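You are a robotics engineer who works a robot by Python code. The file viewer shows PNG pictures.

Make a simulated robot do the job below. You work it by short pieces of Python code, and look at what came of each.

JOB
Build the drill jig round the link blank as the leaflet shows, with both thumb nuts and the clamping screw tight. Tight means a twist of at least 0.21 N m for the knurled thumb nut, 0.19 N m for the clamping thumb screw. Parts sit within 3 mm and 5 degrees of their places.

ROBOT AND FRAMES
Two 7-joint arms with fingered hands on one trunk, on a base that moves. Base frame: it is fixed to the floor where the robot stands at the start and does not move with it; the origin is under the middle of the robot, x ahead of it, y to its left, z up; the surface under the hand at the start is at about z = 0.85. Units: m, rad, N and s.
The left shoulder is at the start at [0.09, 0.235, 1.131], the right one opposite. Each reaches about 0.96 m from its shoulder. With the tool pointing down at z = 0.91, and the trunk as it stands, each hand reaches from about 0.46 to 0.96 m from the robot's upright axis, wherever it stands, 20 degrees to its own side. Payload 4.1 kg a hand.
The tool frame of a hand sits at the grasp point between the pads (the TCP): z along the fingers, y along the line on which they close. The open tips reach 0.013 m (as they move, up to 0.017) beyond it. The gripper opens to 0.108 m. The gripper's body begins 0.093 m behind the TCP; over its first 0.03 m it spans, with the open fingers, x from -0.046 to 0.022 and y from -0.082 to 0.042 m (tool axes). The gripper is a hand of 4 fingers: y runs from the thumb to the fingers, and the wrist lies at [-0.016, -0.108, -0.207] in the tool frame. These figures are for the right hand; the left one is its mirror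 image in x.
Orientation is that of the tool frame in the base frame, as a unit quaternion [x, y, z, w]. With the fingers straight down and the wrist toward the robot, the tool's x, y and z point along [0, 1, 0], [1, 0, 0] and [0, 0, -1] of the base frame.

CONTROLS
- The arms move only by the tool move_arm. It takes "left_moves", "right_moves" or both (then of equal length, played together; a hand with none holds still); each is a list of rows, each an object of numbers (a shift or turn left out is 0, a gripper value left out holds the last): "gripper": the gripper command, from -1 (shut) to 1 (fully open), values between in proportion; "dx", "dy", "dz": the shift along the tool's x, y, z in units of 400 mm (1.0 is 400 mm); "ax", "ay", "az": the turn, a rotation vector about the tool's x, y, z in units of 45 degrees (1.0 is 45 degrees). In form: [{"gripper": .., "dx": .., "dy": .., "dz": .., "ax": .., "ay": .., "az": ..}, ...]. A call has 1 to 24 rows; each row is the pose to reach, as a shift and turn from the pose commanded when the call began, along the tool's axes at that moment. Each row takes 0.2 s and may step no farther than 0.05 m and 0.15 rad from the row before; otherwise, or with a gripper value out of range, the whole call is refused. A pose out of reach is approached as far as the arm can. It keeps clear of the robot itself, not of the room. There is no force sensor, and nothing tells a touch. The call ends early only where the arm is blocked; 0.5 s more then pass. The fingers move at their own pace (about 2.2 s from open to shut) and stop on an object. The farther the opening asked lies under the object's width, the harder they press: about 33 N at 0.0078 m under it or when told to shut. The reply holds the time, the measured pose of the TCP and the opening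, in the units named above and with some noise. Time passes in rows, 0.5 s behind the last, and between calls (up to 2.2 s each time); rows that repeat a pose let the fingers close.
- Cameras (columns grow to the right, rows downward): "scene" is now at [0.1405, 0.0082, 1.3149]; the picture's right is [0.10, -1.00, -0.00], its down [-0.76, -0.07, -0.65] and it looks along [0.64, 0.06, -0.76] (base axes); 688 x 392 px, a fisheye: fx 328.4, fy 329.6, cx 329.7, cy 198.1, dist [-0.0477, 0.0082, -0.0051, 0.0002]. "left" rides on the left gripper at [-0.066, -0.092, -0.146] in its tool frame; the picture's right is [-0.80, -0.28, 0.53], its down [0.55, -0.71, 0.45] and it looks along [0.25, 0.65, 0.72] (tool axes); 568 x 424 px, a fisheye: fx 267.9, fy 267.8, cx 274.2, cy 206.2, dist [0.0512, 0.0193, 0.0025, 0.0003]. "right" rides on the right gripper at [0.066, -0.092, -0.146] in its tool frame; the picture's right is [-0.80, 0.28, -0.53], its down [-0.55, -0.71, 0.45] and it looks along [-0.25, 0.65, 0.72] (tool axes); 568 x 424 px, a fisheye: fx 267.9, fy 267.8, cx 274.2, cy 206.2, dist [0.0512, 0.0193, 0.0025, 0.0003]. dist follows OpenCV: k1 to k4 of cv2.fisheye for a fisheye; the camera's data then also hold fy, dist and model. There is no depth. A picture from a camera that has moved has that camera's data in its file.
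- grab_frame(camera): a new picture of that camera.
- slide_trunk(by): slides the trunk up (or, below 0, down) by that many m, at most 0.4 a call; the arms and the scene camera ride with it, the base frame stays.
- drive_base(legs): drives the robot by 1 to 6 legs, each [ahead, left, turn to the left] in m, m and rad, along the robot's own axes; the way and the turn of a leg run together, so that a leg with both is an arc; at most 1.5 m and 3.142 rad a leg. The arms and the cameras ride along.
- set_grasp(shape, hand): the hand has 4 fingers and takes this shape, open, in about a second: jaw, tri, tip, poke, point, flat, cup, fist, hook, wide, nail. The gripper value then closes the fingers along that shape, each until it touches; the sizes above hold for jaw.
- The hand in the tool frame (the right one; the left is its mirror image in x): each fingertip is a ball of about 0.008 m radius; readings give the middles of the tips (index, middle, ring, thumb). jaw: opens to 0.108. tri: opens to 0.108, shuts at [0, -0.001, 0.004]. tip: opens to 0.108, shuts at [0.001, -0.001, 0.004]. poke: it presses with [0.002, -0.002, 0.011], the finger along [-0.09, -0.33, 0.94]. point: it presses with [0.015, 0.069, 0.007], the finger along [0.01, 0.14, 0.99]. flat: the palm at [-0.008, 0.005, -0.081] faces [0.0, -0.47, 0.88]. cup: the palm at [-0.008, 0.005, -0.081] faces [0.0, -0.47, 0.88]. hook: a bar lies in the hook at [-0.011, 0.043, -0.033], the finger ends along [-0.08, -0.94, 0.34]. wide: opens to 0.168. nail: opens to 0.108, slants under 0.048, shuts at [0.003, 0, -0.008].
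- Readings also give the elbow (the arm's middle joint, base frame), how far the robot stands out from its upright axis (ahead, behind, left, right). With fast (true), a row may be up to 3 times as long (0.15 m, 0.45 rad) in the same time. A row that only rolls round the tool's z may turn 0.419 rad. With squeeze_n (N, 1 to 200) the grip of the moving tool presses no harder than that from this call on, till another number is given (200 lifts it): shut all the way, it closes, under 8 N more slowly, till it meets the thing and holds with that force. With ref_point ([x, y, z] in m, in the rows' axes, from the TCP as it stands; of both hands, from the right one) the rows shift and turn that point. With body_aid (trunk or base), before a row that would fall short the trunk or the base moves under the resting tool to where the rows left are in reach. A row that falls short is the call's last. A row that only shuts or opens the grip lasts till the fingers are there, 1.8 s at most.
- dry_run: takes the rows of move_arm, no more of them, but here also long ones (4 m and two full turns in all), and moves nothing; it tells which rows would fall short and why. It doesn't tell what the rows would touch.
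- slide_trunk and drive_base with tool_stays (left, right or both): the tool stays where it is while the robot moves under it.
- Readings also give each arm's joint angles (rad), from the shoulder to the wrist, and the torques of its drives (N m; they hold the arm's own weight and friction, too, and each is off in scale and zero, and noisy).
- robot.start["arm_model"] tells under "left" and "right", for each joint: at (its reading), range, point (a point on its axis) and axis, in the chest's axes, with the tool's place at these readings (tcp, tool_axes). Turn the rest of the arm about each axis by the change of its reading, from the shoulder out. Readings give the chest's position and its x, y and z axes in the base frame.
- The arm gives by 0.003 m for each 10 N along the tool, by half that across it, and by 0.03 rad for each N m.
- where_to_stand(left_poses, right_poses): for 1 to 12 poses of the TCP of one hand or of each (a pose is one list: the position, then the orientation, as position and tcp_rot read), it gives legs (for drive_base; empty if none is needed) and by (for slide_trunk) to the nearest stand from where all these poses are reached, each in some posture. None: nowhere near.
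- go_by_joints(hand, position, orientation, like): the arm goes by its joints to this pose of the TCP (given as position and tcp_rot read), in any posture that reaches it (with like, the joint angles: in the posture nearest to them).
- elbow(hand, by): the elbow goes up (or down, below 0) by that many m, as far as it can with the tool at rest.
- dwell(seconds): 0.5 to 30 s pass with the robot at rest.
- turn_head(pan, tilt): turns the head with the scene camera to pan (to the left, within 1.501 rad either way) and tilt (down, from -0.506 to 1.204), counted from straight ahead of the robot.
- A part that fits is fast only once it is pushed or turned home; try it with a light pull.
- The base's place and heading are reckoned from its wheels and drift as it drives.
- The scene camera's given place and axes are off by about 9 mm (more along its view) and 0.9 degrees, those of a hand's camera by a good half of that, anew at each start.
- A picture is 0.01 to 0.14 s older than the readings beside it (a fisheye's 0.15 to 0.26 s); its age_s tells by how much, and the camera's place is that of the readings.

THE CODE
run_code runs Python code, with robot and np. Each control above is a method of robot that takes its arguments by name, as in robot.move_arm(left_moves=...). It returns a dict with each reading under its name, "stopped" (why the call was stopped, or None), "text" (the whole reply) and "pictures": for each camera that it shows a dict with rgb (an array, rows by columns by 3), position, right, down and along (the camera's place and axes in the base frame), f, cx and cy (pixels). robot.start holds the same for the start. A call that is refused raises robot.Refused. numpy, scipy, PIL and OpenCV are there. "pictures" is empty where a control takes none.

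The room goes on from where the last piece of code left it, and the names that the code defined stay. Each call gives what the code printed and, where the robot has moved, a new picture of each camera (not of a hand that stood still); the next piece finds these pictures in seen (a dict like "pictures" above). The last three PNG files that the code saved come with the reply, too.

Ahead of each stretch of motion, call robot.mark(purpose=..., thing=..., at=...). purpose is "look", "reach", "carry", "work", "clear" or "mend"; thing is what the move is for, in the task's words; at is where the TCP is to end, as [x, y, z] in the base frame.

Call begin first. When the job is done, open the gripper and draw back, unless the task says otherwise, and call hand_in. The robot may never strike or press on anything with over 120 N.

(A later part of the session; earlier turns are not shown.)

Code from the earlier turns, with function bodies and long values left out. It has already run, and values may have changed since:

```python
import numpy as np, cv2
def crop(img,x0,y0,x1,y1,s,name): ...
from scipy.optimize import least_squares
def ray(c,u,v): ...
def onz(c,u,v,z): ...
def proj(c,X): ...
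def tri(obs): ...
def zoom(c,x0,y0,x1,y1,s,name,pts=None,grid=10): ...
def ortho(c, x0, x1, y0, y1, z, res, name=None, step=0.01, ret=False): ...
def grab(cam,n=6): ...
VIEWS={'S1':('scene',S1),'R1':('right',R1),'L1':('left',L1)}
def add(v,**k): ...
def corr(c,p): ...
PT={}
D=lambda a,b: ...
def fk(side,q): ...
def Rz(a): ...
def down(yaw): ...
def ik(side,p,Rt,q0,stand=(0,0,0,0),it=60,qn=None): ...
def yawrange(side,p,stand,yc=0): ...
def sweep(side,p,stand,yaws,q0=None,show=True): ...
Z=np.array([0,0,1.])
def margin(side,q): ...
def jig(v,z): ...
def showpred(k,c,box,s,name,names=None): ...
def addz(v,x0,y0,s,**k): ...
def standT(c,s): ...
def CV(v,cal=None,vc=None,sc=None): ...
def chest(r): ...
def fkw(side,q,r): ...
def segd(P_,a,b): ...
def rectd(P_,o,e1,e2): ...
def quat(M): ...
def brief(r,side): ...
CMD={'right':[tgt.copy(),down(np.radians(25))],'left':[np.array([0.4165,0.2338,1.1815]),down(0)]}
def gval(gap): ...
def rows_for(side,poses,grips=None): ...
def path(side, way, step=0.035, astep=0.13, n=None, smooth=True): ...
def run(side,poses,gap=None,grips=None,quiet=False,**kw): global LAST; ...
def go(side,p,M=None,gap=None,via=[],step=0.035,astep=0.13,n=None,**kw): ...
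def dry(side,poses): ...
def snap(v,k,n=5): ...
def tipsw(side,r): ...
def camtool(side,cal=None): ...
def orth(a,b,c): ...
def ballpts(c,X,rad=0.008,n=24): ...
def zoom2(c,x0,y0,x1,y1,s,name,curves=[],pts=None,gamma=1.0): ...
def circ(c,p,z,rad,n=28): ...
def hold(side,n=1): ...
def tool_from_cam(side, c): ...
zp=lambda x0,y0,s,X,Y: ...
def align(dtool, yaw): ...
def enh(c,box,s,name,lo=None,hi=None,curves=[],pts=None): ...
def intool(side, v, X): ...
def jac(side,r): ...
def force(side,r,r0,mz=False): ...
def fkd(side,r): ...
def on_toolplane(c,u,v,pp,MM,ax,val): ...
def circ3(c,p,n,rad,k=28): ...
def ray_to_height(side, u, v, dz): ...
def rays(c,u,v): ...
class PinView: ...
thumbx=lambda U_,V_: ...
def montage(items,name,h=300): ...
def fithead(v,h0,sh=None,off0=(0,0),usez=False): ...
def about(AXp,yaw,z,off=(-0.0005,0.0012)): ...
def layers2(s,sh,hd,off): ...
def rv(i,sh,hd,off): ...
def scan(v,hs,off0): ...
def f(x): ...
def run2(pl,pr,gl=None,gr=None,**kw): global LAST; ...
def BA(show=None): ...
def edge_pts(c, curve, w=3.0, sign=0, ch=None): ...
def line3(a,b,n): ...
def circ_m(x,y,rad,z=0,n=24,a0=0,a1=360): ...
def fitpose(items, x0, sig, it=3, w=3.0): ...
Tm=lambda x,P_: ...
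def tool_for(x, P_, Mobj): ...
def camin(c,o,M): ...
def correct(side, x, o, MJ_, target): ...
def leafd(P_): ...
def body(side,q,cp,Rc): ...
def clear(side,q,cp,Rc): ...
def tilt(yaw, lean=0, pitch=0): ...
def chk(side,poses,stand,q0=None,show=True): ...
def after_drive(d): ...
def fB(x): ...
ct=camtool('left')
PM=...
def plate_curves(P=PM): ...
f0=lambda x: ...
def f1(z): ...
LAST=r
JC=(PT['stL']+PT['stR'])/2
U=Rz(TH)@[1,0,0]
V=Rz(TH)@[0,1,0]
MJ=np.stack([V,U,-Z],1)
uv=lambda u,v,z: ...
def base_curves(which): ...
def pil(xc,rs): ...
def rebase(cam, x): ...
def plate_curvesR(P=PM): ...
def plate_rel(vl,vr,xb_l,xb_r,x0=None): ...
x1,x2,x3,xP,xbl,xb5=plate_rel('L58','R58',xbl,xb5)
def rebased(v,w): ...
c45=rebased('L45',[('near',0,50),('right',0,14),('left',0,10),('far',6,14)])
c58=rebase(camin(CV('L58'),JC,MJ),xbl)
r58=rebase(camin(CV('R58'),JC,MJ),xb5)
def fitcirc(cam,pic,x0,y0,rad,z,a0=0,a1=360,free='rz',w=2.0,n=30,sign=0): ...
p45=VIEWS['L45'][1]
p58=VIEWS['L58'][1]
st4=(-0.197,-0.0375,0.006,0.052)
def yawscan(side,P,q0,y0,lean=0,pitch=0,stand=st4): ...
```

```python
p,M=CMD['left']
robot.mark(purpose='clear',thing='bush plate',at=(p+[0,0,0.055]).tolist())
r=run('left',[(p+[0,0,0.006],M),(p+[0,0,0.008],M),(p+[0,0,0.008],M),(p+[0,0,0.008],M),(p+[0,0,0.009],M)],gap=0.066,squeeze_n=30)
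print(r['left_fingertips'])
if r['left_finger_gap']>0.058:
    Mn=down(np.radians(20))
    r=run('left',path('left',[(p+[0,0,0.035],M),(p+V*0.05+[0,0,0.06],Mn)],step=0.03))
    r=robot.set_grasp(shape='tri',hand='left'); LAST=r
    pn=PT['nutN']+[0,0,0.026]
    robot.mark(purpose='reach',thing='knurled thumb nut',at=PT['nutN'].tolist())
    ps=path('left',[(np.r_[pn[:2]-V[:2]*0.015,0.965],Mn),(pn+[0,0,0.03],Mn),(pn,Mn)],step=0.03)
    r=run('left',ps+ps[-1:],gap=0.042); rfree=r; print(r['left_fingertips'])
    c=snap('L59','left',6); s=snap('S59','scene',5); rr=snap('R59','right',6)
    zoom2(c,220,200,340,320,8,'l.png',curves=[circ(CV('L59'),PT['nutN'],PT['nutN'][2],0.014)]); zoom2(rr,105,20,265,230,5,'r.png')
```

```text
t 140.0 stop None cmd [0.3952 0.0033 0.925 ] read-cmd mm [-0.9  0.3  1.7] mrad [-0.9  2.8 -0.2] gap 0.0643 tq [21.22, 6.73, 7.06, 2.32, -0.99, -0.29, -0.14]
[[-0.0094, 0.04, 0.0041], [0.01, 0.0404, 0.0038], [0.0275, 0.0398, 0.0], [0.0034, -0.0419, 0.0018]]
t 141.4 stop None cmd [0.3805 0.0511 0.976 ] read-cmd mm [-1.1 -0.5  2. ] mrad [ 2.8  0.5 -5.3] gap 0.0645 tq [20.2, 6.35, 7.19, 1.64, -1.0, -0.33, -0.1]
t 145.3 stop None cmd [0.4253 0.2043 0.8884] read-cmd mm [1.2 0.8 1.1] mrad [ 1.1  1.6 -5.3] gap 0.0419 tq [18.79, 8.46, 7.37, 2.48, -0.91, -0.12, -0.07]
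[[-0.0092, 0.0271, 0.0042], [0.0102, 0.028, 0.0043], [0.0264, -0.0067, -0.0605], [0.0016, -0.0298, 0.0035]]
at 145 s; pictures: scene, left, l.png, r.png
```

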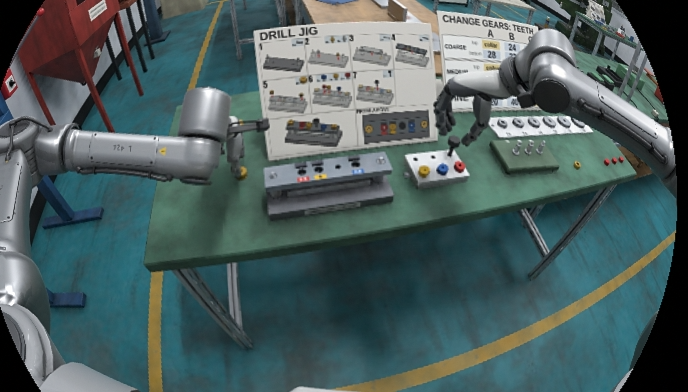

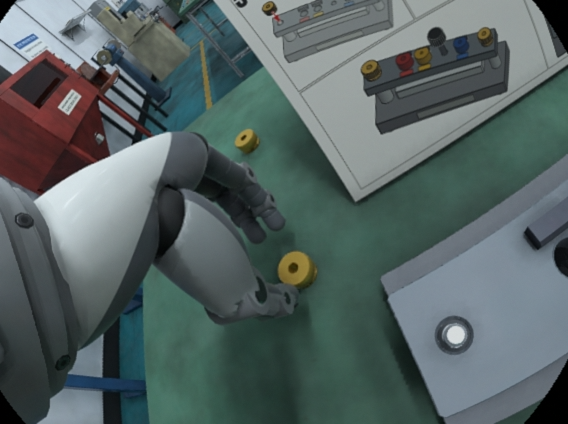

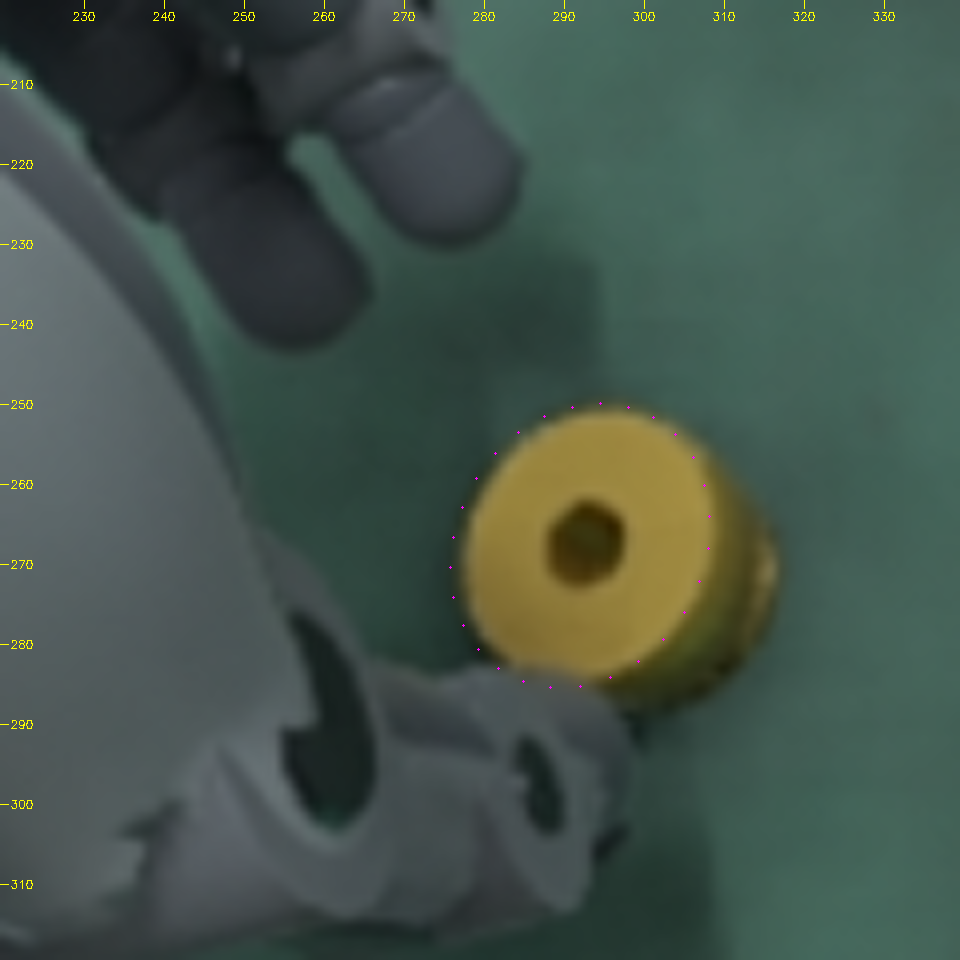

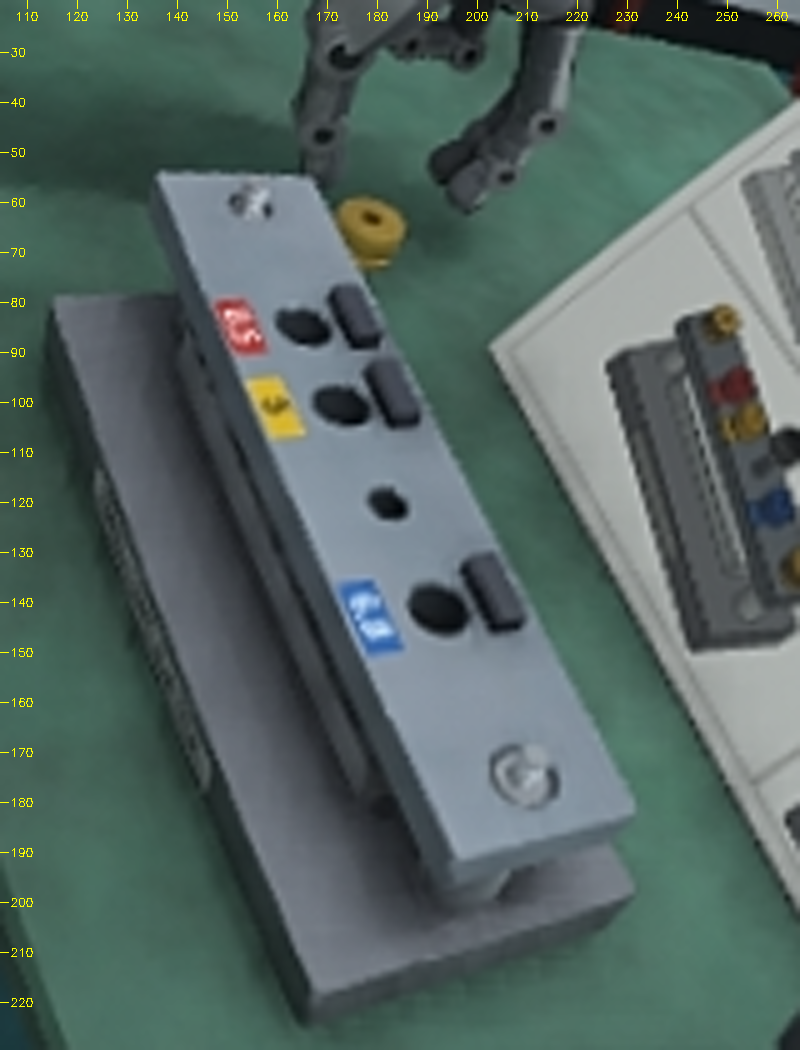

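```python
pic=VIEWS['L59'][1]; h=intool('left','L59',PT['nutN']); print(h)
o,e=fitcirc(ct,pic,h[0],h[1],0.0135,h[2],0,360,'xyr',w=2.5,n=40); print(o,e)
o2,e=fitcirc(ct,pic,o['x']/1000,o['y']/1000,0.0042,h[2],0,360,'xyr',w=2); print(o2,e)
for v in('L47','L48','L49','L50'):
    cc=camin(CV(v),np.zeros(3),np.diag([1,-1,-1.])); P_=PT['nutF']*[1,-1,-1]
    try: print(v,fitcirc(cc,VIEWS[v][1],P_[0],P_[1],0.0135,P_[2],0,360,'xyr',w=3.5,n=40))
    except Exception as ex: print(v,ex)
zoom2(pic,260,235,330,305,12,'l.png',curves=[proj(ct,circ_m(o['x']/1e3,o['y']/1e3,o['r']/1e3,h[2],40)),proj(ct,circ_m(o['x']/1e3,o['y']/1e3,0.014,h[2]+0.0135,40)),proj(ct,circ_m(o['x']/1e3,o['y']/1e3,0.014,h[2]+0.016,40))])
```

```text
[-0.001  -0.0006  0.0278]
{'x': -1.91, 'y': -1.17, 'r': 13.43, 'z': 27.76} 0.33
{'x': -1.8, 'y': -1.23, 'r': 4.17, 'z': 27.76} 0.16
L47 ({'x': 597.58, 'y': -265.38, 'r': 13.38, 'z': -862.45}, 0.15)
L48 ({'x': 597.48, 'y': -264.95, 'r': 13.27, 'z': -862.45}, 0.2)
L49 ({'x': 595.59, 'y': -264.72, 'r': 13.26, 'z': -862.45}, 0.15)
L50 ({'x': 595.76, 'y': -263.68, 'r': 13.34, 'z': -862.45}, 0.13)
at 145 s; pictures: l.png
```

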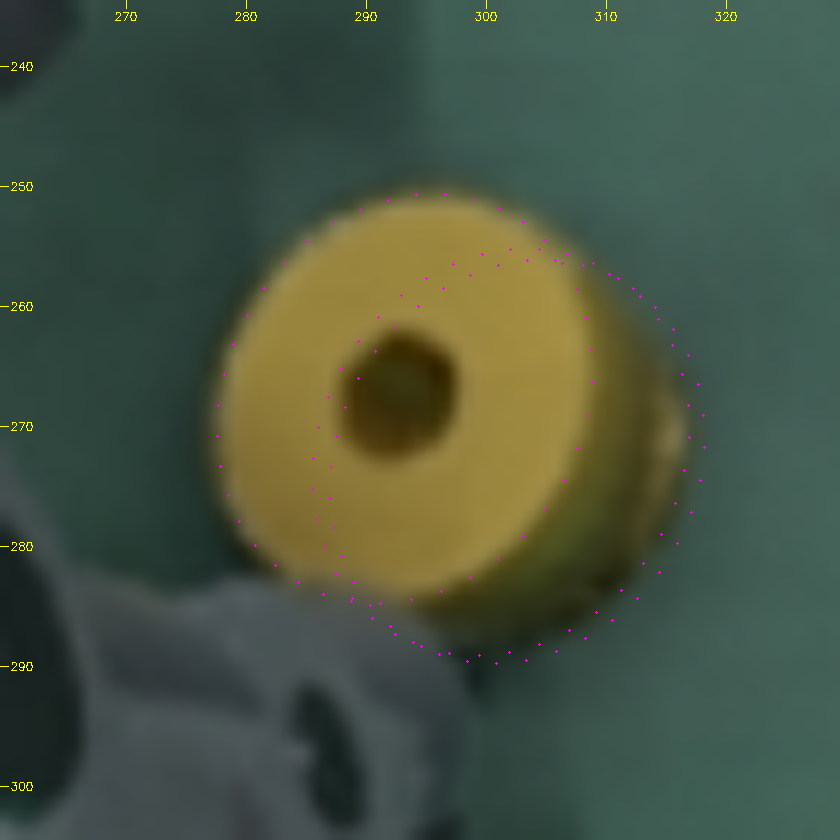

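```python
p=CMD['left'][0]+Mn@[-0.0026,-0.0011,0.0262]
r=run('left',path('left',[(p+[0,0,0.016],Mn),(p,Mn)],step=0.011),gap=0.036); F1=force('left',r,rfree)
r=run('left',hold('left',3),grips=[-1]*3,squeeze_n=15); print(F1,force('left',r,rfree),r['left_fingertips'])
robot.mark(purpose='carry',thing='knurled thumb nut',at=(PT['stL']+[0,0,0.016]).tolist())
r=run('left',[(p+[0,0,h_],Mn) for h_ in(0.004,0.012,0.024,0.035,0.035)]); print(r['left_fingertips'])
c=snap('L60','left',6)
zoom2(c,240,215,330,305,10,'l.png',curves=[proj(ct,circ_m(0.0007,0,0.0133,0.002,40))])
```

```text
t 146.5 stop None cmd [0.4251 0.2015 0.8622] read-cmd mm [-2.   0.1  2.1] mrad [ 1.1  1.6 -5.3] gap 0.0349 tq [17.85, 8.37, 7.27, 3.02, -1.05, -0.16, -0.07]
t 148.0 stop None cmd [0.4251 0.2015 0.8622] read-cmd mm [-2.5 -0.1  2.2] mrad [ 1.1  1.6 -5.3] gap 0.0205 tq [18.48, 8.74, 7.18, 2.97, -0.95, -0.06, -0.12]
[ 0.9  0.1 -1. ] [ 1.   0.2 -0.8] [[-0.009, 0.0154, 0.0043], [0.0095, 0.0175, 0.004], [0.0277, -0.0074, -0.063], [0.0011, -0.0195, 0.0029]]
t 149.5 stop None cmd [0.4251 0.2015 0.8972] read-cmd mm [-1.   0.4  1.5] mrad [ 1.1  1.6 -5.3] gap 0.0197 tq [18.55, 9.21, 7.8, 2.87, -1.05, -0.01, -0.16]
[[-0.0103, 0.0144, 0.0045], [0.0086, 0.0171, 0.004], [0.0272, -0.0048, -0.0709], [0.0011, -0.0195, 0.0029]]
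at 150 s; pictures: scene, left, l.png
```

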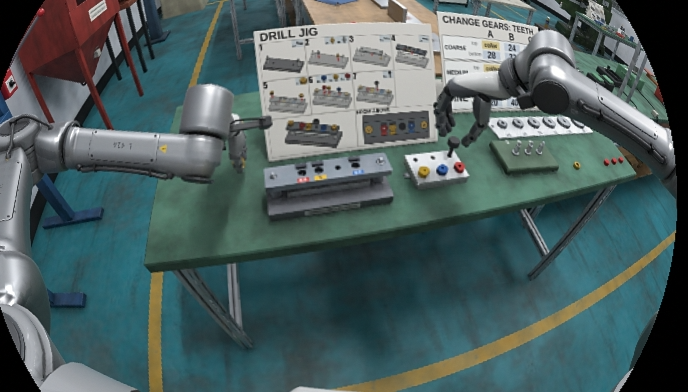

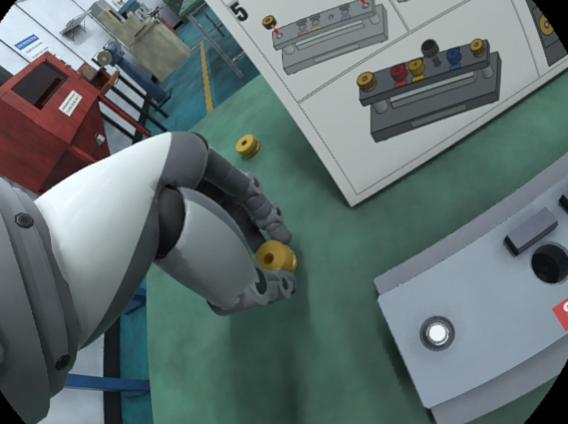

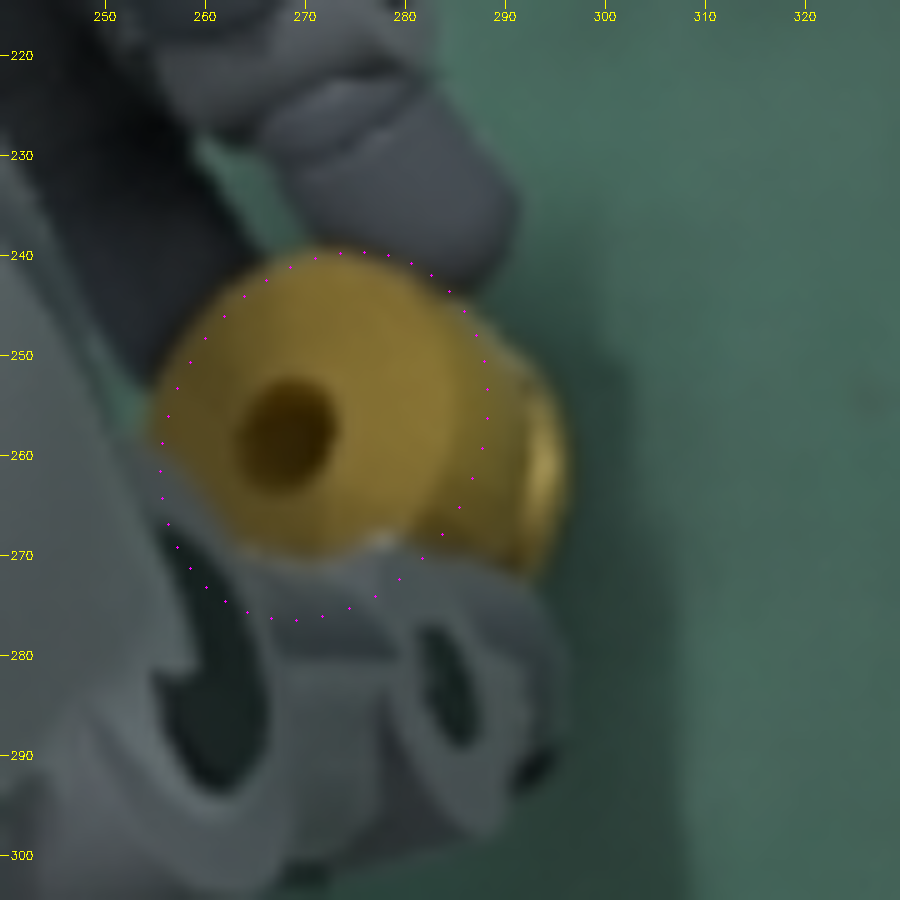

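```python
ob,e=fitcirc(ct,VIEWS['L59'][1],o['x']/1e3,o['y']/1e3,0.0134,h[2]+0.014,160,270,'z',w=2); print(ob,e); NH=ob['z']/1e3-h[2]; print(NH)
def nut_curves(a=(20,230),b=(150,225)):
    return [circ_m(0,0,0.0134,0,36,*a),circ_m(0,0,0.00417,0,20),circ_m(0,0,0.0134,NH,14,*b)]
pic=VIEWS['L60'][1]
xN,sd,rms=fitpose([(ct,pic,nut_curves())],np.array([0.002,0,0.0005,0,-0.05,0]),np.array([.003,.002,.0015,.15,.15,.001]),w=2.5,it=4); print(np.round(xN*1000,1),np.round(sd*1000,1),rms)
zoom2(pic,240,215,330,305,10,'l.png',curves=[proj(ct,Tm(xN,cu)) for cu in nut_curves()])
```

```text
{'x': -1.91, 'y': -1.17, 'r': 13.4, 'z': 43.13} 0.44
0.01537141276228382
[  3.1   1.3   2.2  15.9 -23.9   0. ] [ 0.4  0.6  0.9 15.3  8.9  1. ] 0.3506046236059805
at 150 s; pictures: l.png
```

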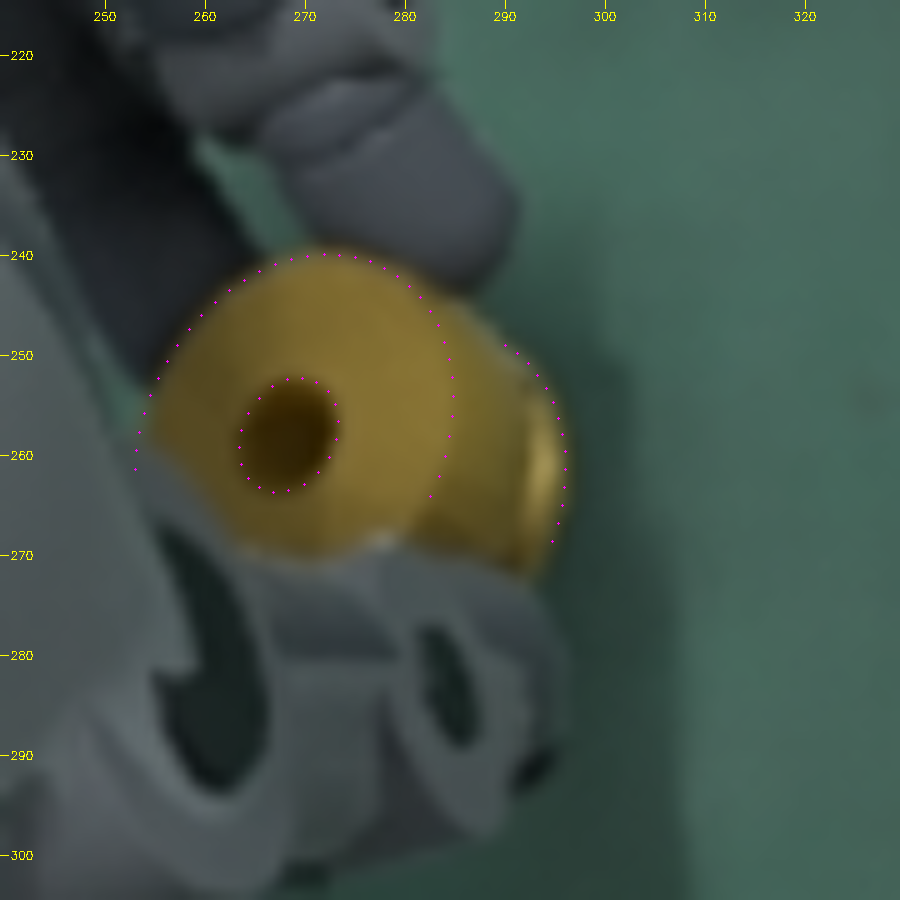

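```python
PZ=0.0496; STZ=0.059
def jp(v,u=0,z=0): return JC+V*v+U*u+Z*z
offN=np.array([0.002,0.0003,0.001]); dN=np.array([-0.015,-0.01,1.0])
def nutpose(axis_xy,yaw,ztop,off=None,d=None):
    off=offN if off is None else off; M=align(dN if d is None else d,np.radians(yaw))
    return (np.r_[axis_xy[:2],ztop]-M@off,M)
AX=jp(0.1044)
ph,Mh=nutpose(AX,40,JC[2]+STZ+0.016+0.005)
p=CMD['left'][0]
ps=path('left',[(np.r_[p[:2],0.945],Mn),(np.r_[0.7*p[:2]+0.3*ph[:2],0.962],down(np.radians(25))),(ph+[0,0,0.008],Mh),(ph,Mh)],step=0.028)
r=run('left',ps+ps[-1:]); rfree=r
c=snap('L61','left',6); rr=snap('R61','right',6)
zoom2(c,200,130,480,400,4,'l.png'); zoom2(rr,125,20,205,100,10,'r.png')
for sg in(1,-1):
    d=robot.dry_run(left_moves=rows_for('left',[nutpose(AX,40+sg*k*15,JC[2]+0.068) for k in range(1,(6 if sg>0 else 21))])); print(d['text'])
```

```text
t 152.6 stop None cmd [0.363  0.1046 0.9533] read-cmd mm [-0.5 -0.2  3.5] mrad [2.5 3.9 1.7] gap 0.0201 tq [19.46, 7.0, 6.84, 1.66, -1.03, -0.52, -0.08]
every row is in reach
left fingertips at the last pose, as now bent (base frame): [[0.366, 0.123, 0.94], [0.347, 0.118, 0.94], [0.342, 0.09, 1.015], [0.371, 0.088, 0.94]]
left hand would fall short: row 13, 14, 15, 16, 17 (row 13: joint 3, 5, 7 at its end (1 is at the shoulder); short by 0.001 m and 1.187 rad; another posture of the arm reaches the last pose; with body_aid the robot looks for a place from which the rows are in reach)
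left fingertips at the last pose, as now bent (base frame): [[0.37, 0.121, 0.94], [0.351, 0.121, 0.94], [0.339, 0.096, 1.015], [0.366, 0.086, 0.94]]
at 153 s; pictures: scene, left, l.png, r.png
```

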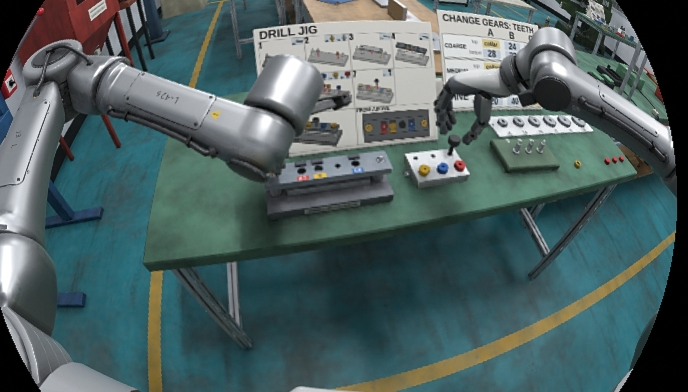

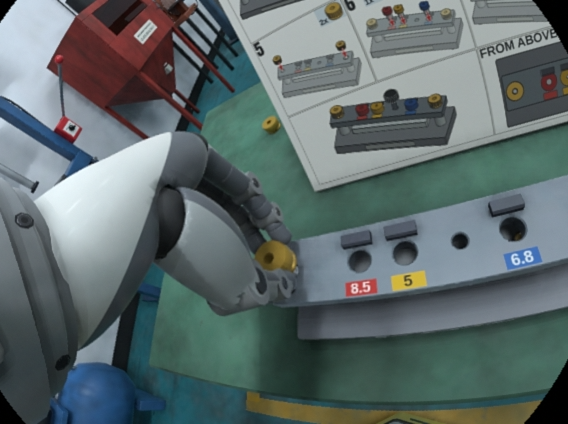

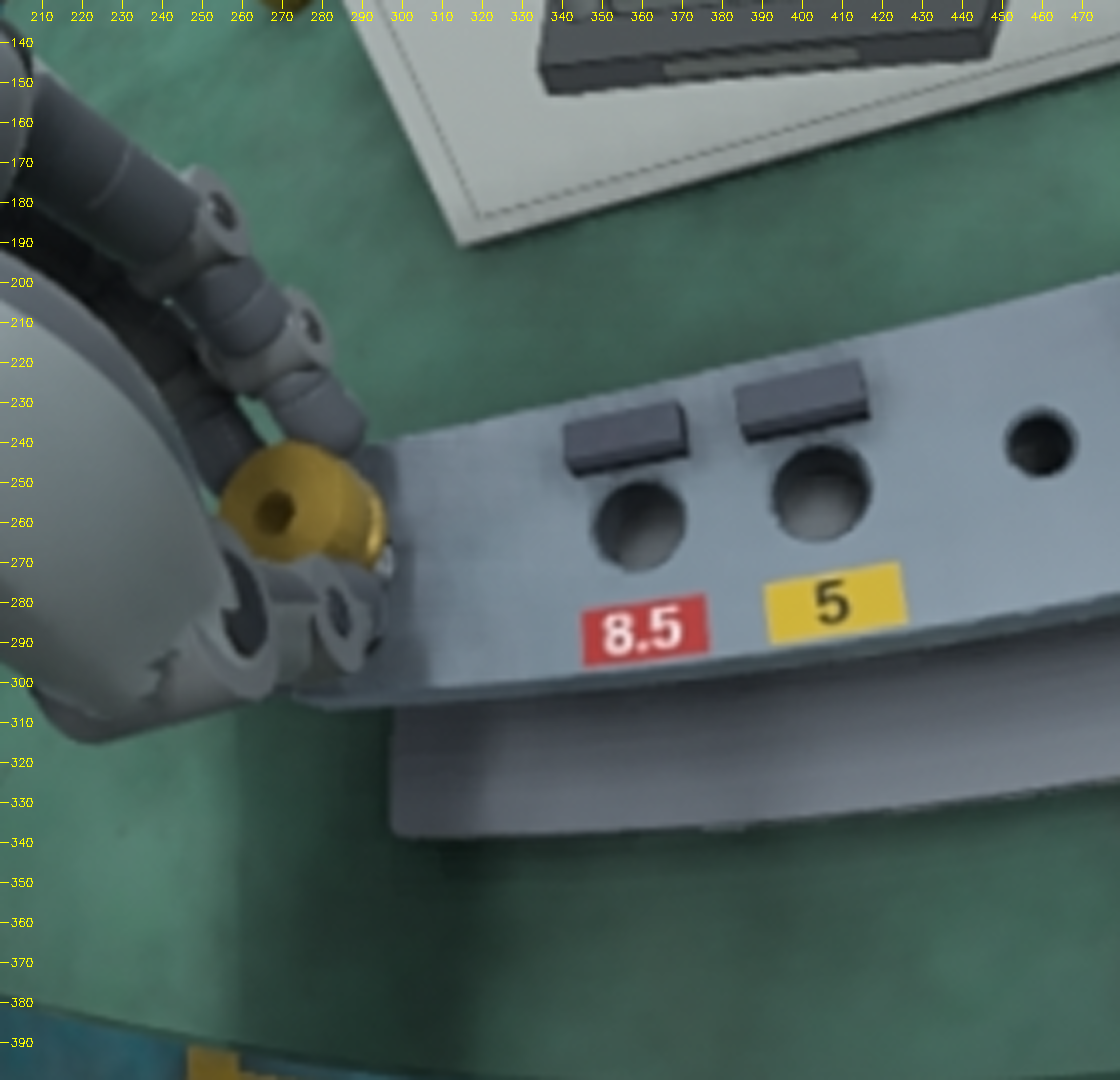

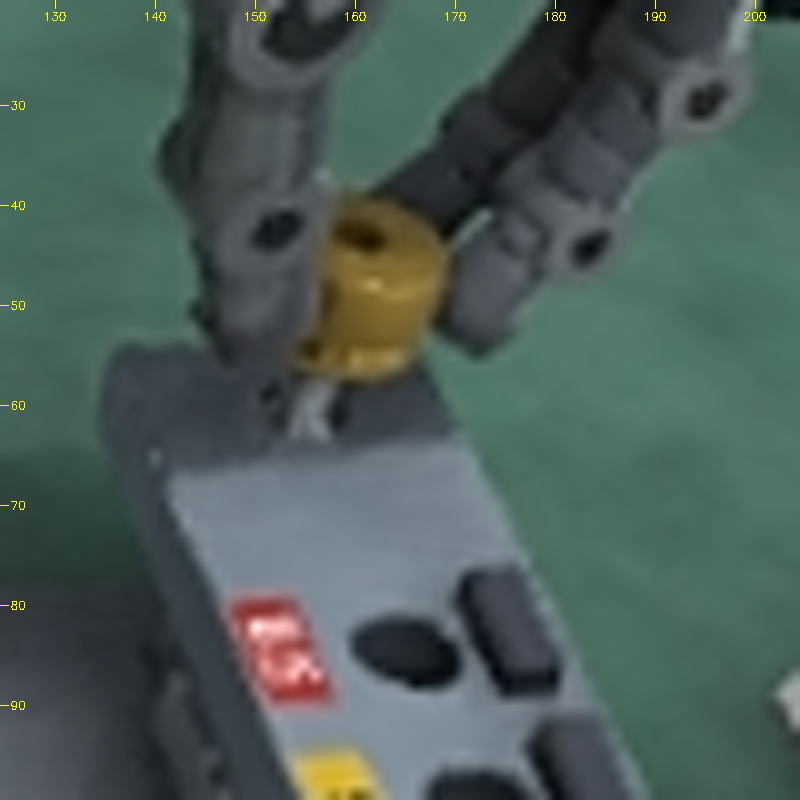

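```python
def top_curves(names):
    P=PM; out=[]
    for n in names:
        if n in('red','yel','blu'): out.append(circ_m(P[n],0,P['rB'],-PZ))
        elif n=='scr': out.append(circ_m(P[n],0,P['rS'],-PZ,16))
        elif n=='R': out.append(circ_m(P[n],0,0.0088,-PZ))
        elif n[0]=='near': out.append(line3([n[1],-P['hw'],-PZ],[n[2],-P['hw'],-PZ],int(abs(n[2]-n[1])/0.004)+2))
        elif n[0]=='far': out.append(line3([n[1],P['hw'],-PZ],[n[2],P['hw'],-PZ],int(abs(n[2]-n[1])/0.004)+2))
        elif n[0]=='right': out.append(line3([-P['hl'],n[1],-PZ],[-P['hl'],n[2],-PZ],12))
        elif n[0]=='left': out.append(line3([P['hl'],n[1],-PZ],[P['hl'],n[2],-PZ],12))
        elif n[0]=='b': out+=base_curves([n[1:]])
    return out
def reg(v,names,w=3.0,name=None,box=None,s=4,sig=(.002,.002,.002,.003,.003,.005)):
    cj=camin(CV(v),JC,MJ); cu=top_curves(names)
    xx,sd,rms=fitpose([(cj,VIEWS[v][1],cu)],np.zeros(6),np.array(sig),w=w,it=4); print(v,'reg',np.round(xx*1000,1),round(rms,2))
    cj=rebase(cj,xx)
    if name: zoom2(VIEWS[v][1],*box,s,name,curves=[proj(cj,c_) for c_ in cu])
    return cj
RN=['red','yel','blu','scr',('near',-0.115,0.09),('far',-0.115,-0.07),('right',-0.02,0.02),('b','near',0,50),('b','right',0,24)]
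cl=reg('L61',['red','yel','blu','scr',('near',-0.06,0.09),('far',-0.03,0.095),('b','near',12,50)],name='l.png',box=(240,170,568,350),s=3)
cr=reg('R61',RN)
def nutfit(items,x0,sig=(.003,.003,.003,.03,.03,.001),w=2.5):
    xx,sd,rms=fitpose(items,np.array(x0,float),np.array(sig),w=w,it=4); print('nut',np.round(xx*1000,1),np.round(sd*1000,1),round(rms,2)); return xx
def nutc(a,b,hole=True): return [circ_m(0,0,0.0134,0,30,*a)]+([circ_m(0,0,0.00417,0,20)] if hole else [])+([circ_m(0,0,0.0134,NH,14,*b)] if b else [])
X,res=tri([(cl,*zp(200,130,4,273,512)),(cr,*zp(125,20,10,361,236))]); print(X,res)
itemsN=[(cl,VIEWS['L61'][1],nutc((0,210),(130,205))),(cr,VIEWS['R61'][1],nutc((-20,110),(120,220)))]
xn=nutfit(itemsN,np.r_[X,0,0,0])
zoom2(VIEWS['R61'][1],125,20,205,100,10,'r.png',curves=[proj(cr,Tm(xn,cu)) for cu in itemsN[1][2]]+[proj(cr,circ_m(0.1044,0,0.004,-STZ,12)),proj(cr,circ_m(0.1044,0,0.0065,-PZ,12))])
zoom2(VIEWS['L61'][1],240,215,330,305,10,'a.png',curves=[proj(cl,Tm(xn,cu)) for cu in itemsN[0][2]]+[proj(cl,circ_m(0.1044,0,0.004,-STZ,12)),proj(cl,circ_m(0.1044,0,0.0065,-PZ,12))])
```

```text
L61 reg [ 1.9 -0.2  0.1  6.3 11.4  4.2] 0.47
R61 reg [-0.8 -2.6 -1.4  1.  -2.4  3. ] 0.27
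[ 0.1045  0.0004 -0.082 ] [array([ 0., -0.]), array([-0., -0.])]
nut [104.1   0.2 -82.   38.   -6.1   0. ] [ 0.2  0.2  0.3 12.7  8.6  1. ] 0.44
at 153 s; pictures: l.png, r.png, a.png
```

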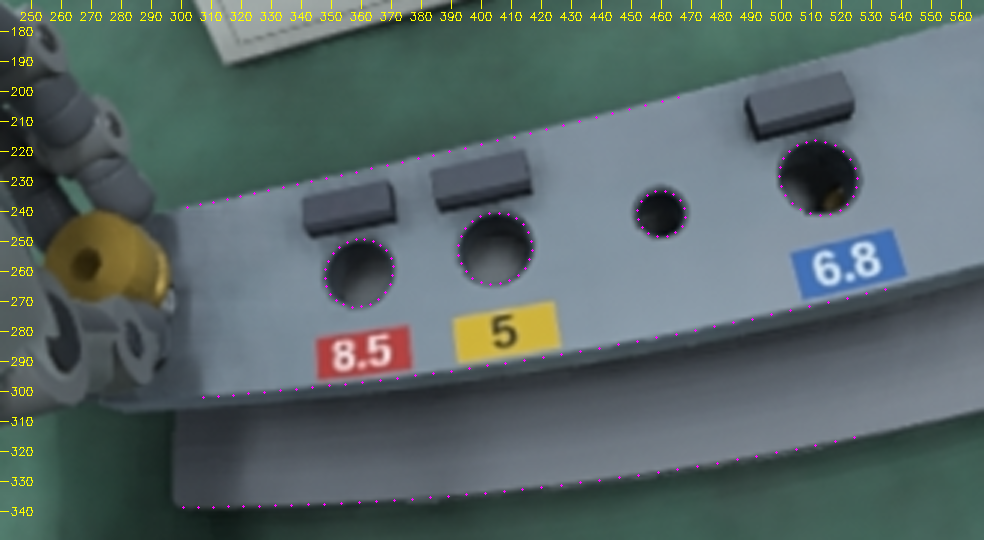

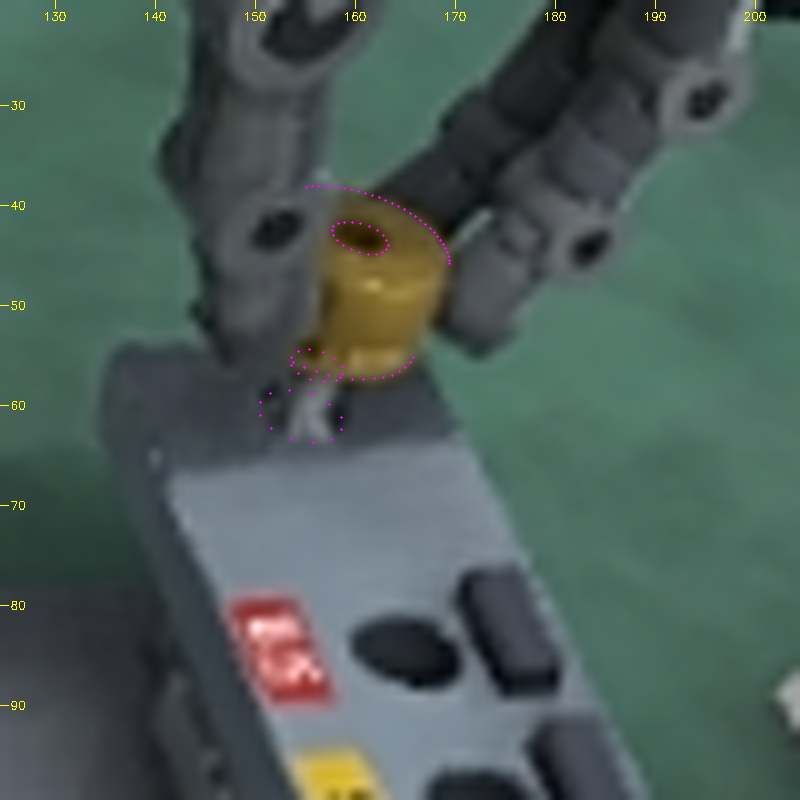

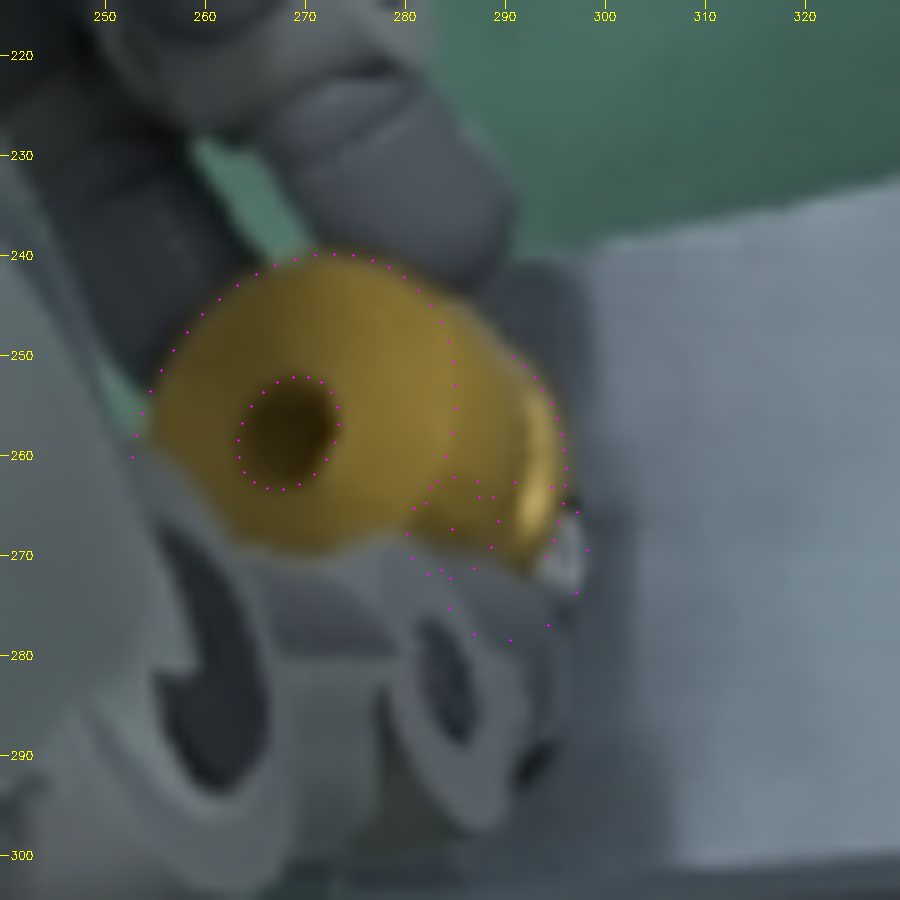

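```python
p,M=CMD['left']; AXL=p+M@offN+U*0.0002+V*0.0001; ZOFF=AXL[2]-(JC[2]+0.082); print(AXL-AX,ZOFF)
r=run('left',[(p+U*0.0002-[0,0,h_],M) for h_ in(0.004,0.008,0.0105,0.0105)])
print(force('left',r,rfree),r['left_fingertips'])
c=snap('L62','left',5); rr=snap('R62','right',5)
LN=['red','yel','blu','scr',('near',-0.06,0.09),('far',-0.03,0.095),('b','near',12,50)]
cl=reg('L62',LN); cr=reg('R62',RN)
itemsN=[(cl,VIEWS['L62'][1],nutc((0,210),(130,205))),(cr,VIEWS['R62'][1],nutc((-20,110),(120,220)))]
xn=nutfit(itemsN,np.r_[0.1043,0,-0.0735,0,0,0],w=3)
zoom2(VIEWS['R62'][1],125,20,205,100,10,'r.png',curves=[proj(cr,Tm(xn,cu)) for cu in itemsN[1][2]])
zoom2(VIEWS['L62'][1],240,215,330,305,10,'a.png',curves=[proj(cl,Tm(xn,cu)) for cu in itemsN[0][2]])
```

```text
[0.0002 0.0002 0.08  ] -0.0019999999999998908
t 153.9 stop None cmd [0.3632 0.1046 0.9428] read-cmd mm [-0.9 -0.4  2. ] mrad [2.5 3.9 1.7] gap 0.0196 tq [20.11, 6.1, 6.92, 1.33, -1.27, -0.44, -0.01]
[-1.1  0.7 -0. ] [[-0.0086, 0.0132, 0.0039], [0.0102, 0.0172, 0.0042], [0.0272, -0.0048, -0.0709], [0.0011, -0.0195, 0.0029]]
L62 reg [ 1.7 -0.1 -0.4  4.2 16.   2.5] 0.48
R62 reg [-0.7 -2.5 -1.3  1.9 -2.6  2.7] 0.26
nut [104.   -0.6 -71.5  45.5  25.8   0. ] [ 0.2  0.2  0.3 14.3 10.3  1. ] 0.5
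at 154 s; pictures: scene, left, r.png, a.png
```

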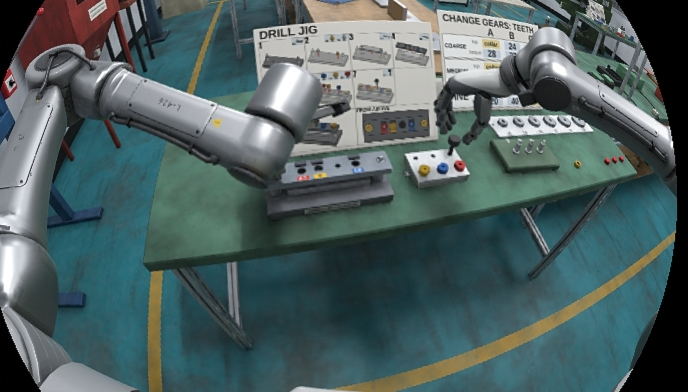

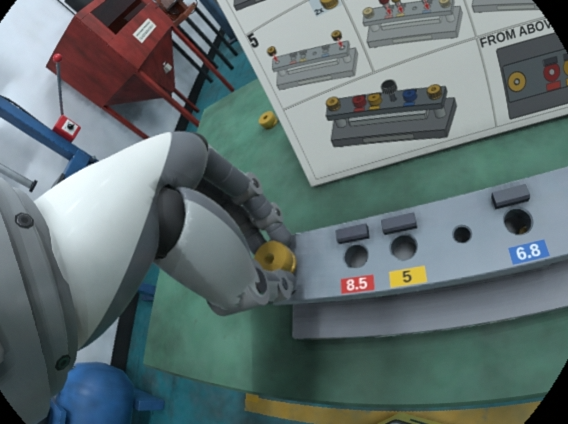

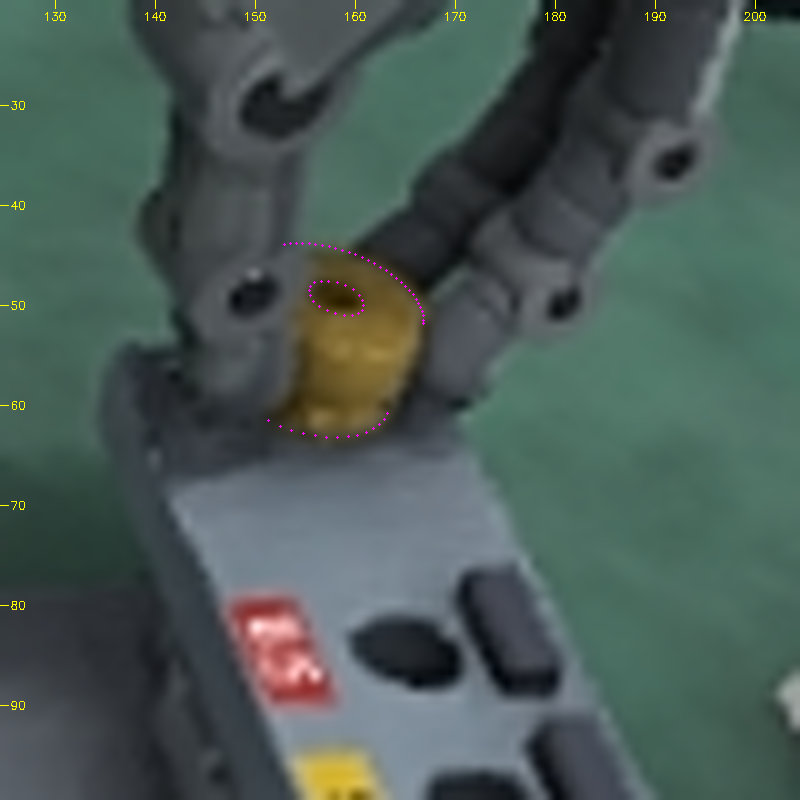

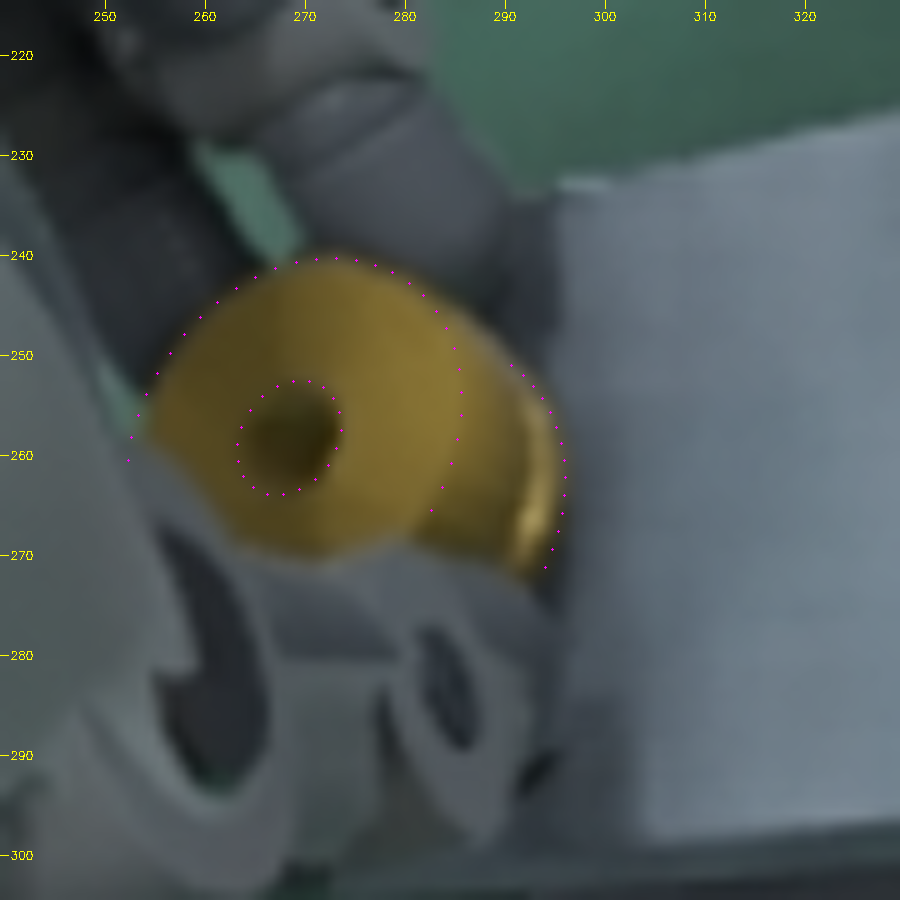

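```python
robot.mark(purpose='work',thing='knurled thumb nut',at=jp(0.1044,0,0.066).tolist())
p,M=CMD['left']
r=run('left',[(p+U*0.0004-[0,0,h_],M) for h_ in(0.003,0.0045,0.0045)])
print(force('left',r,rfree),r['left_fingertips'])
c=snap('L63','left',5); rr=snap('R63','right',5)
cl=reg('L63',LN); cr=reg('R63',RN)
itemsN=[(cl,VIEWS['L63'][1],nutc((0,210),(130,205))),(cr,VIEWS['R63'][1],nutc((-20,110),(120,220)))]
xn=nutfit(itemsN,np.r_[0.1043,0,-0.069,0,0,0],w=3)
zoom2(VIEWS['R63'][1],125,20,205,100,10,'r.png',curves=[proj(cr,Tm(xn,cu)) for cu in itemsN[1][2]])
zoom2(VIEWS['L63'][1],240,215,330,305,10,'a.png',curves=[proj(cl,Tm(xn,cu)) for cu in itemsN[0][2]])
```

```text
t 155.0 stop None cmd [0.3636 0.1047 0.9383] read-cmd mm [0.2 0.8 6. ] mrad [ 1.8 -2.4  3.5] gap 0.0197 tq [16.64, 5.53, 5.22, 1.1, -0.66, 0.69, 0.0]
[-3.3  2.8  8.6] [[-0.0098, 0.013, 0.0036], [0.0094, 0.0169, 0.0035], [0.0272, -0.0048, -0.0709], [0.0011, -0.0195, 0.0029]]
L63 reg [ 2.2 -0.1  0.6  6.1 14.6  1.2] 0.5
R63 reg [-1.2 -1.1  0.3  0.4 -3.   4.4] 0.28
nut [103.9  -0.7 -71.6  45.6  33.3   0. ] [ 0.2  0.2  0.3 14.   9.4  1. ] 0.48
at 155 s; pictures: scene, r.png, a.png
```

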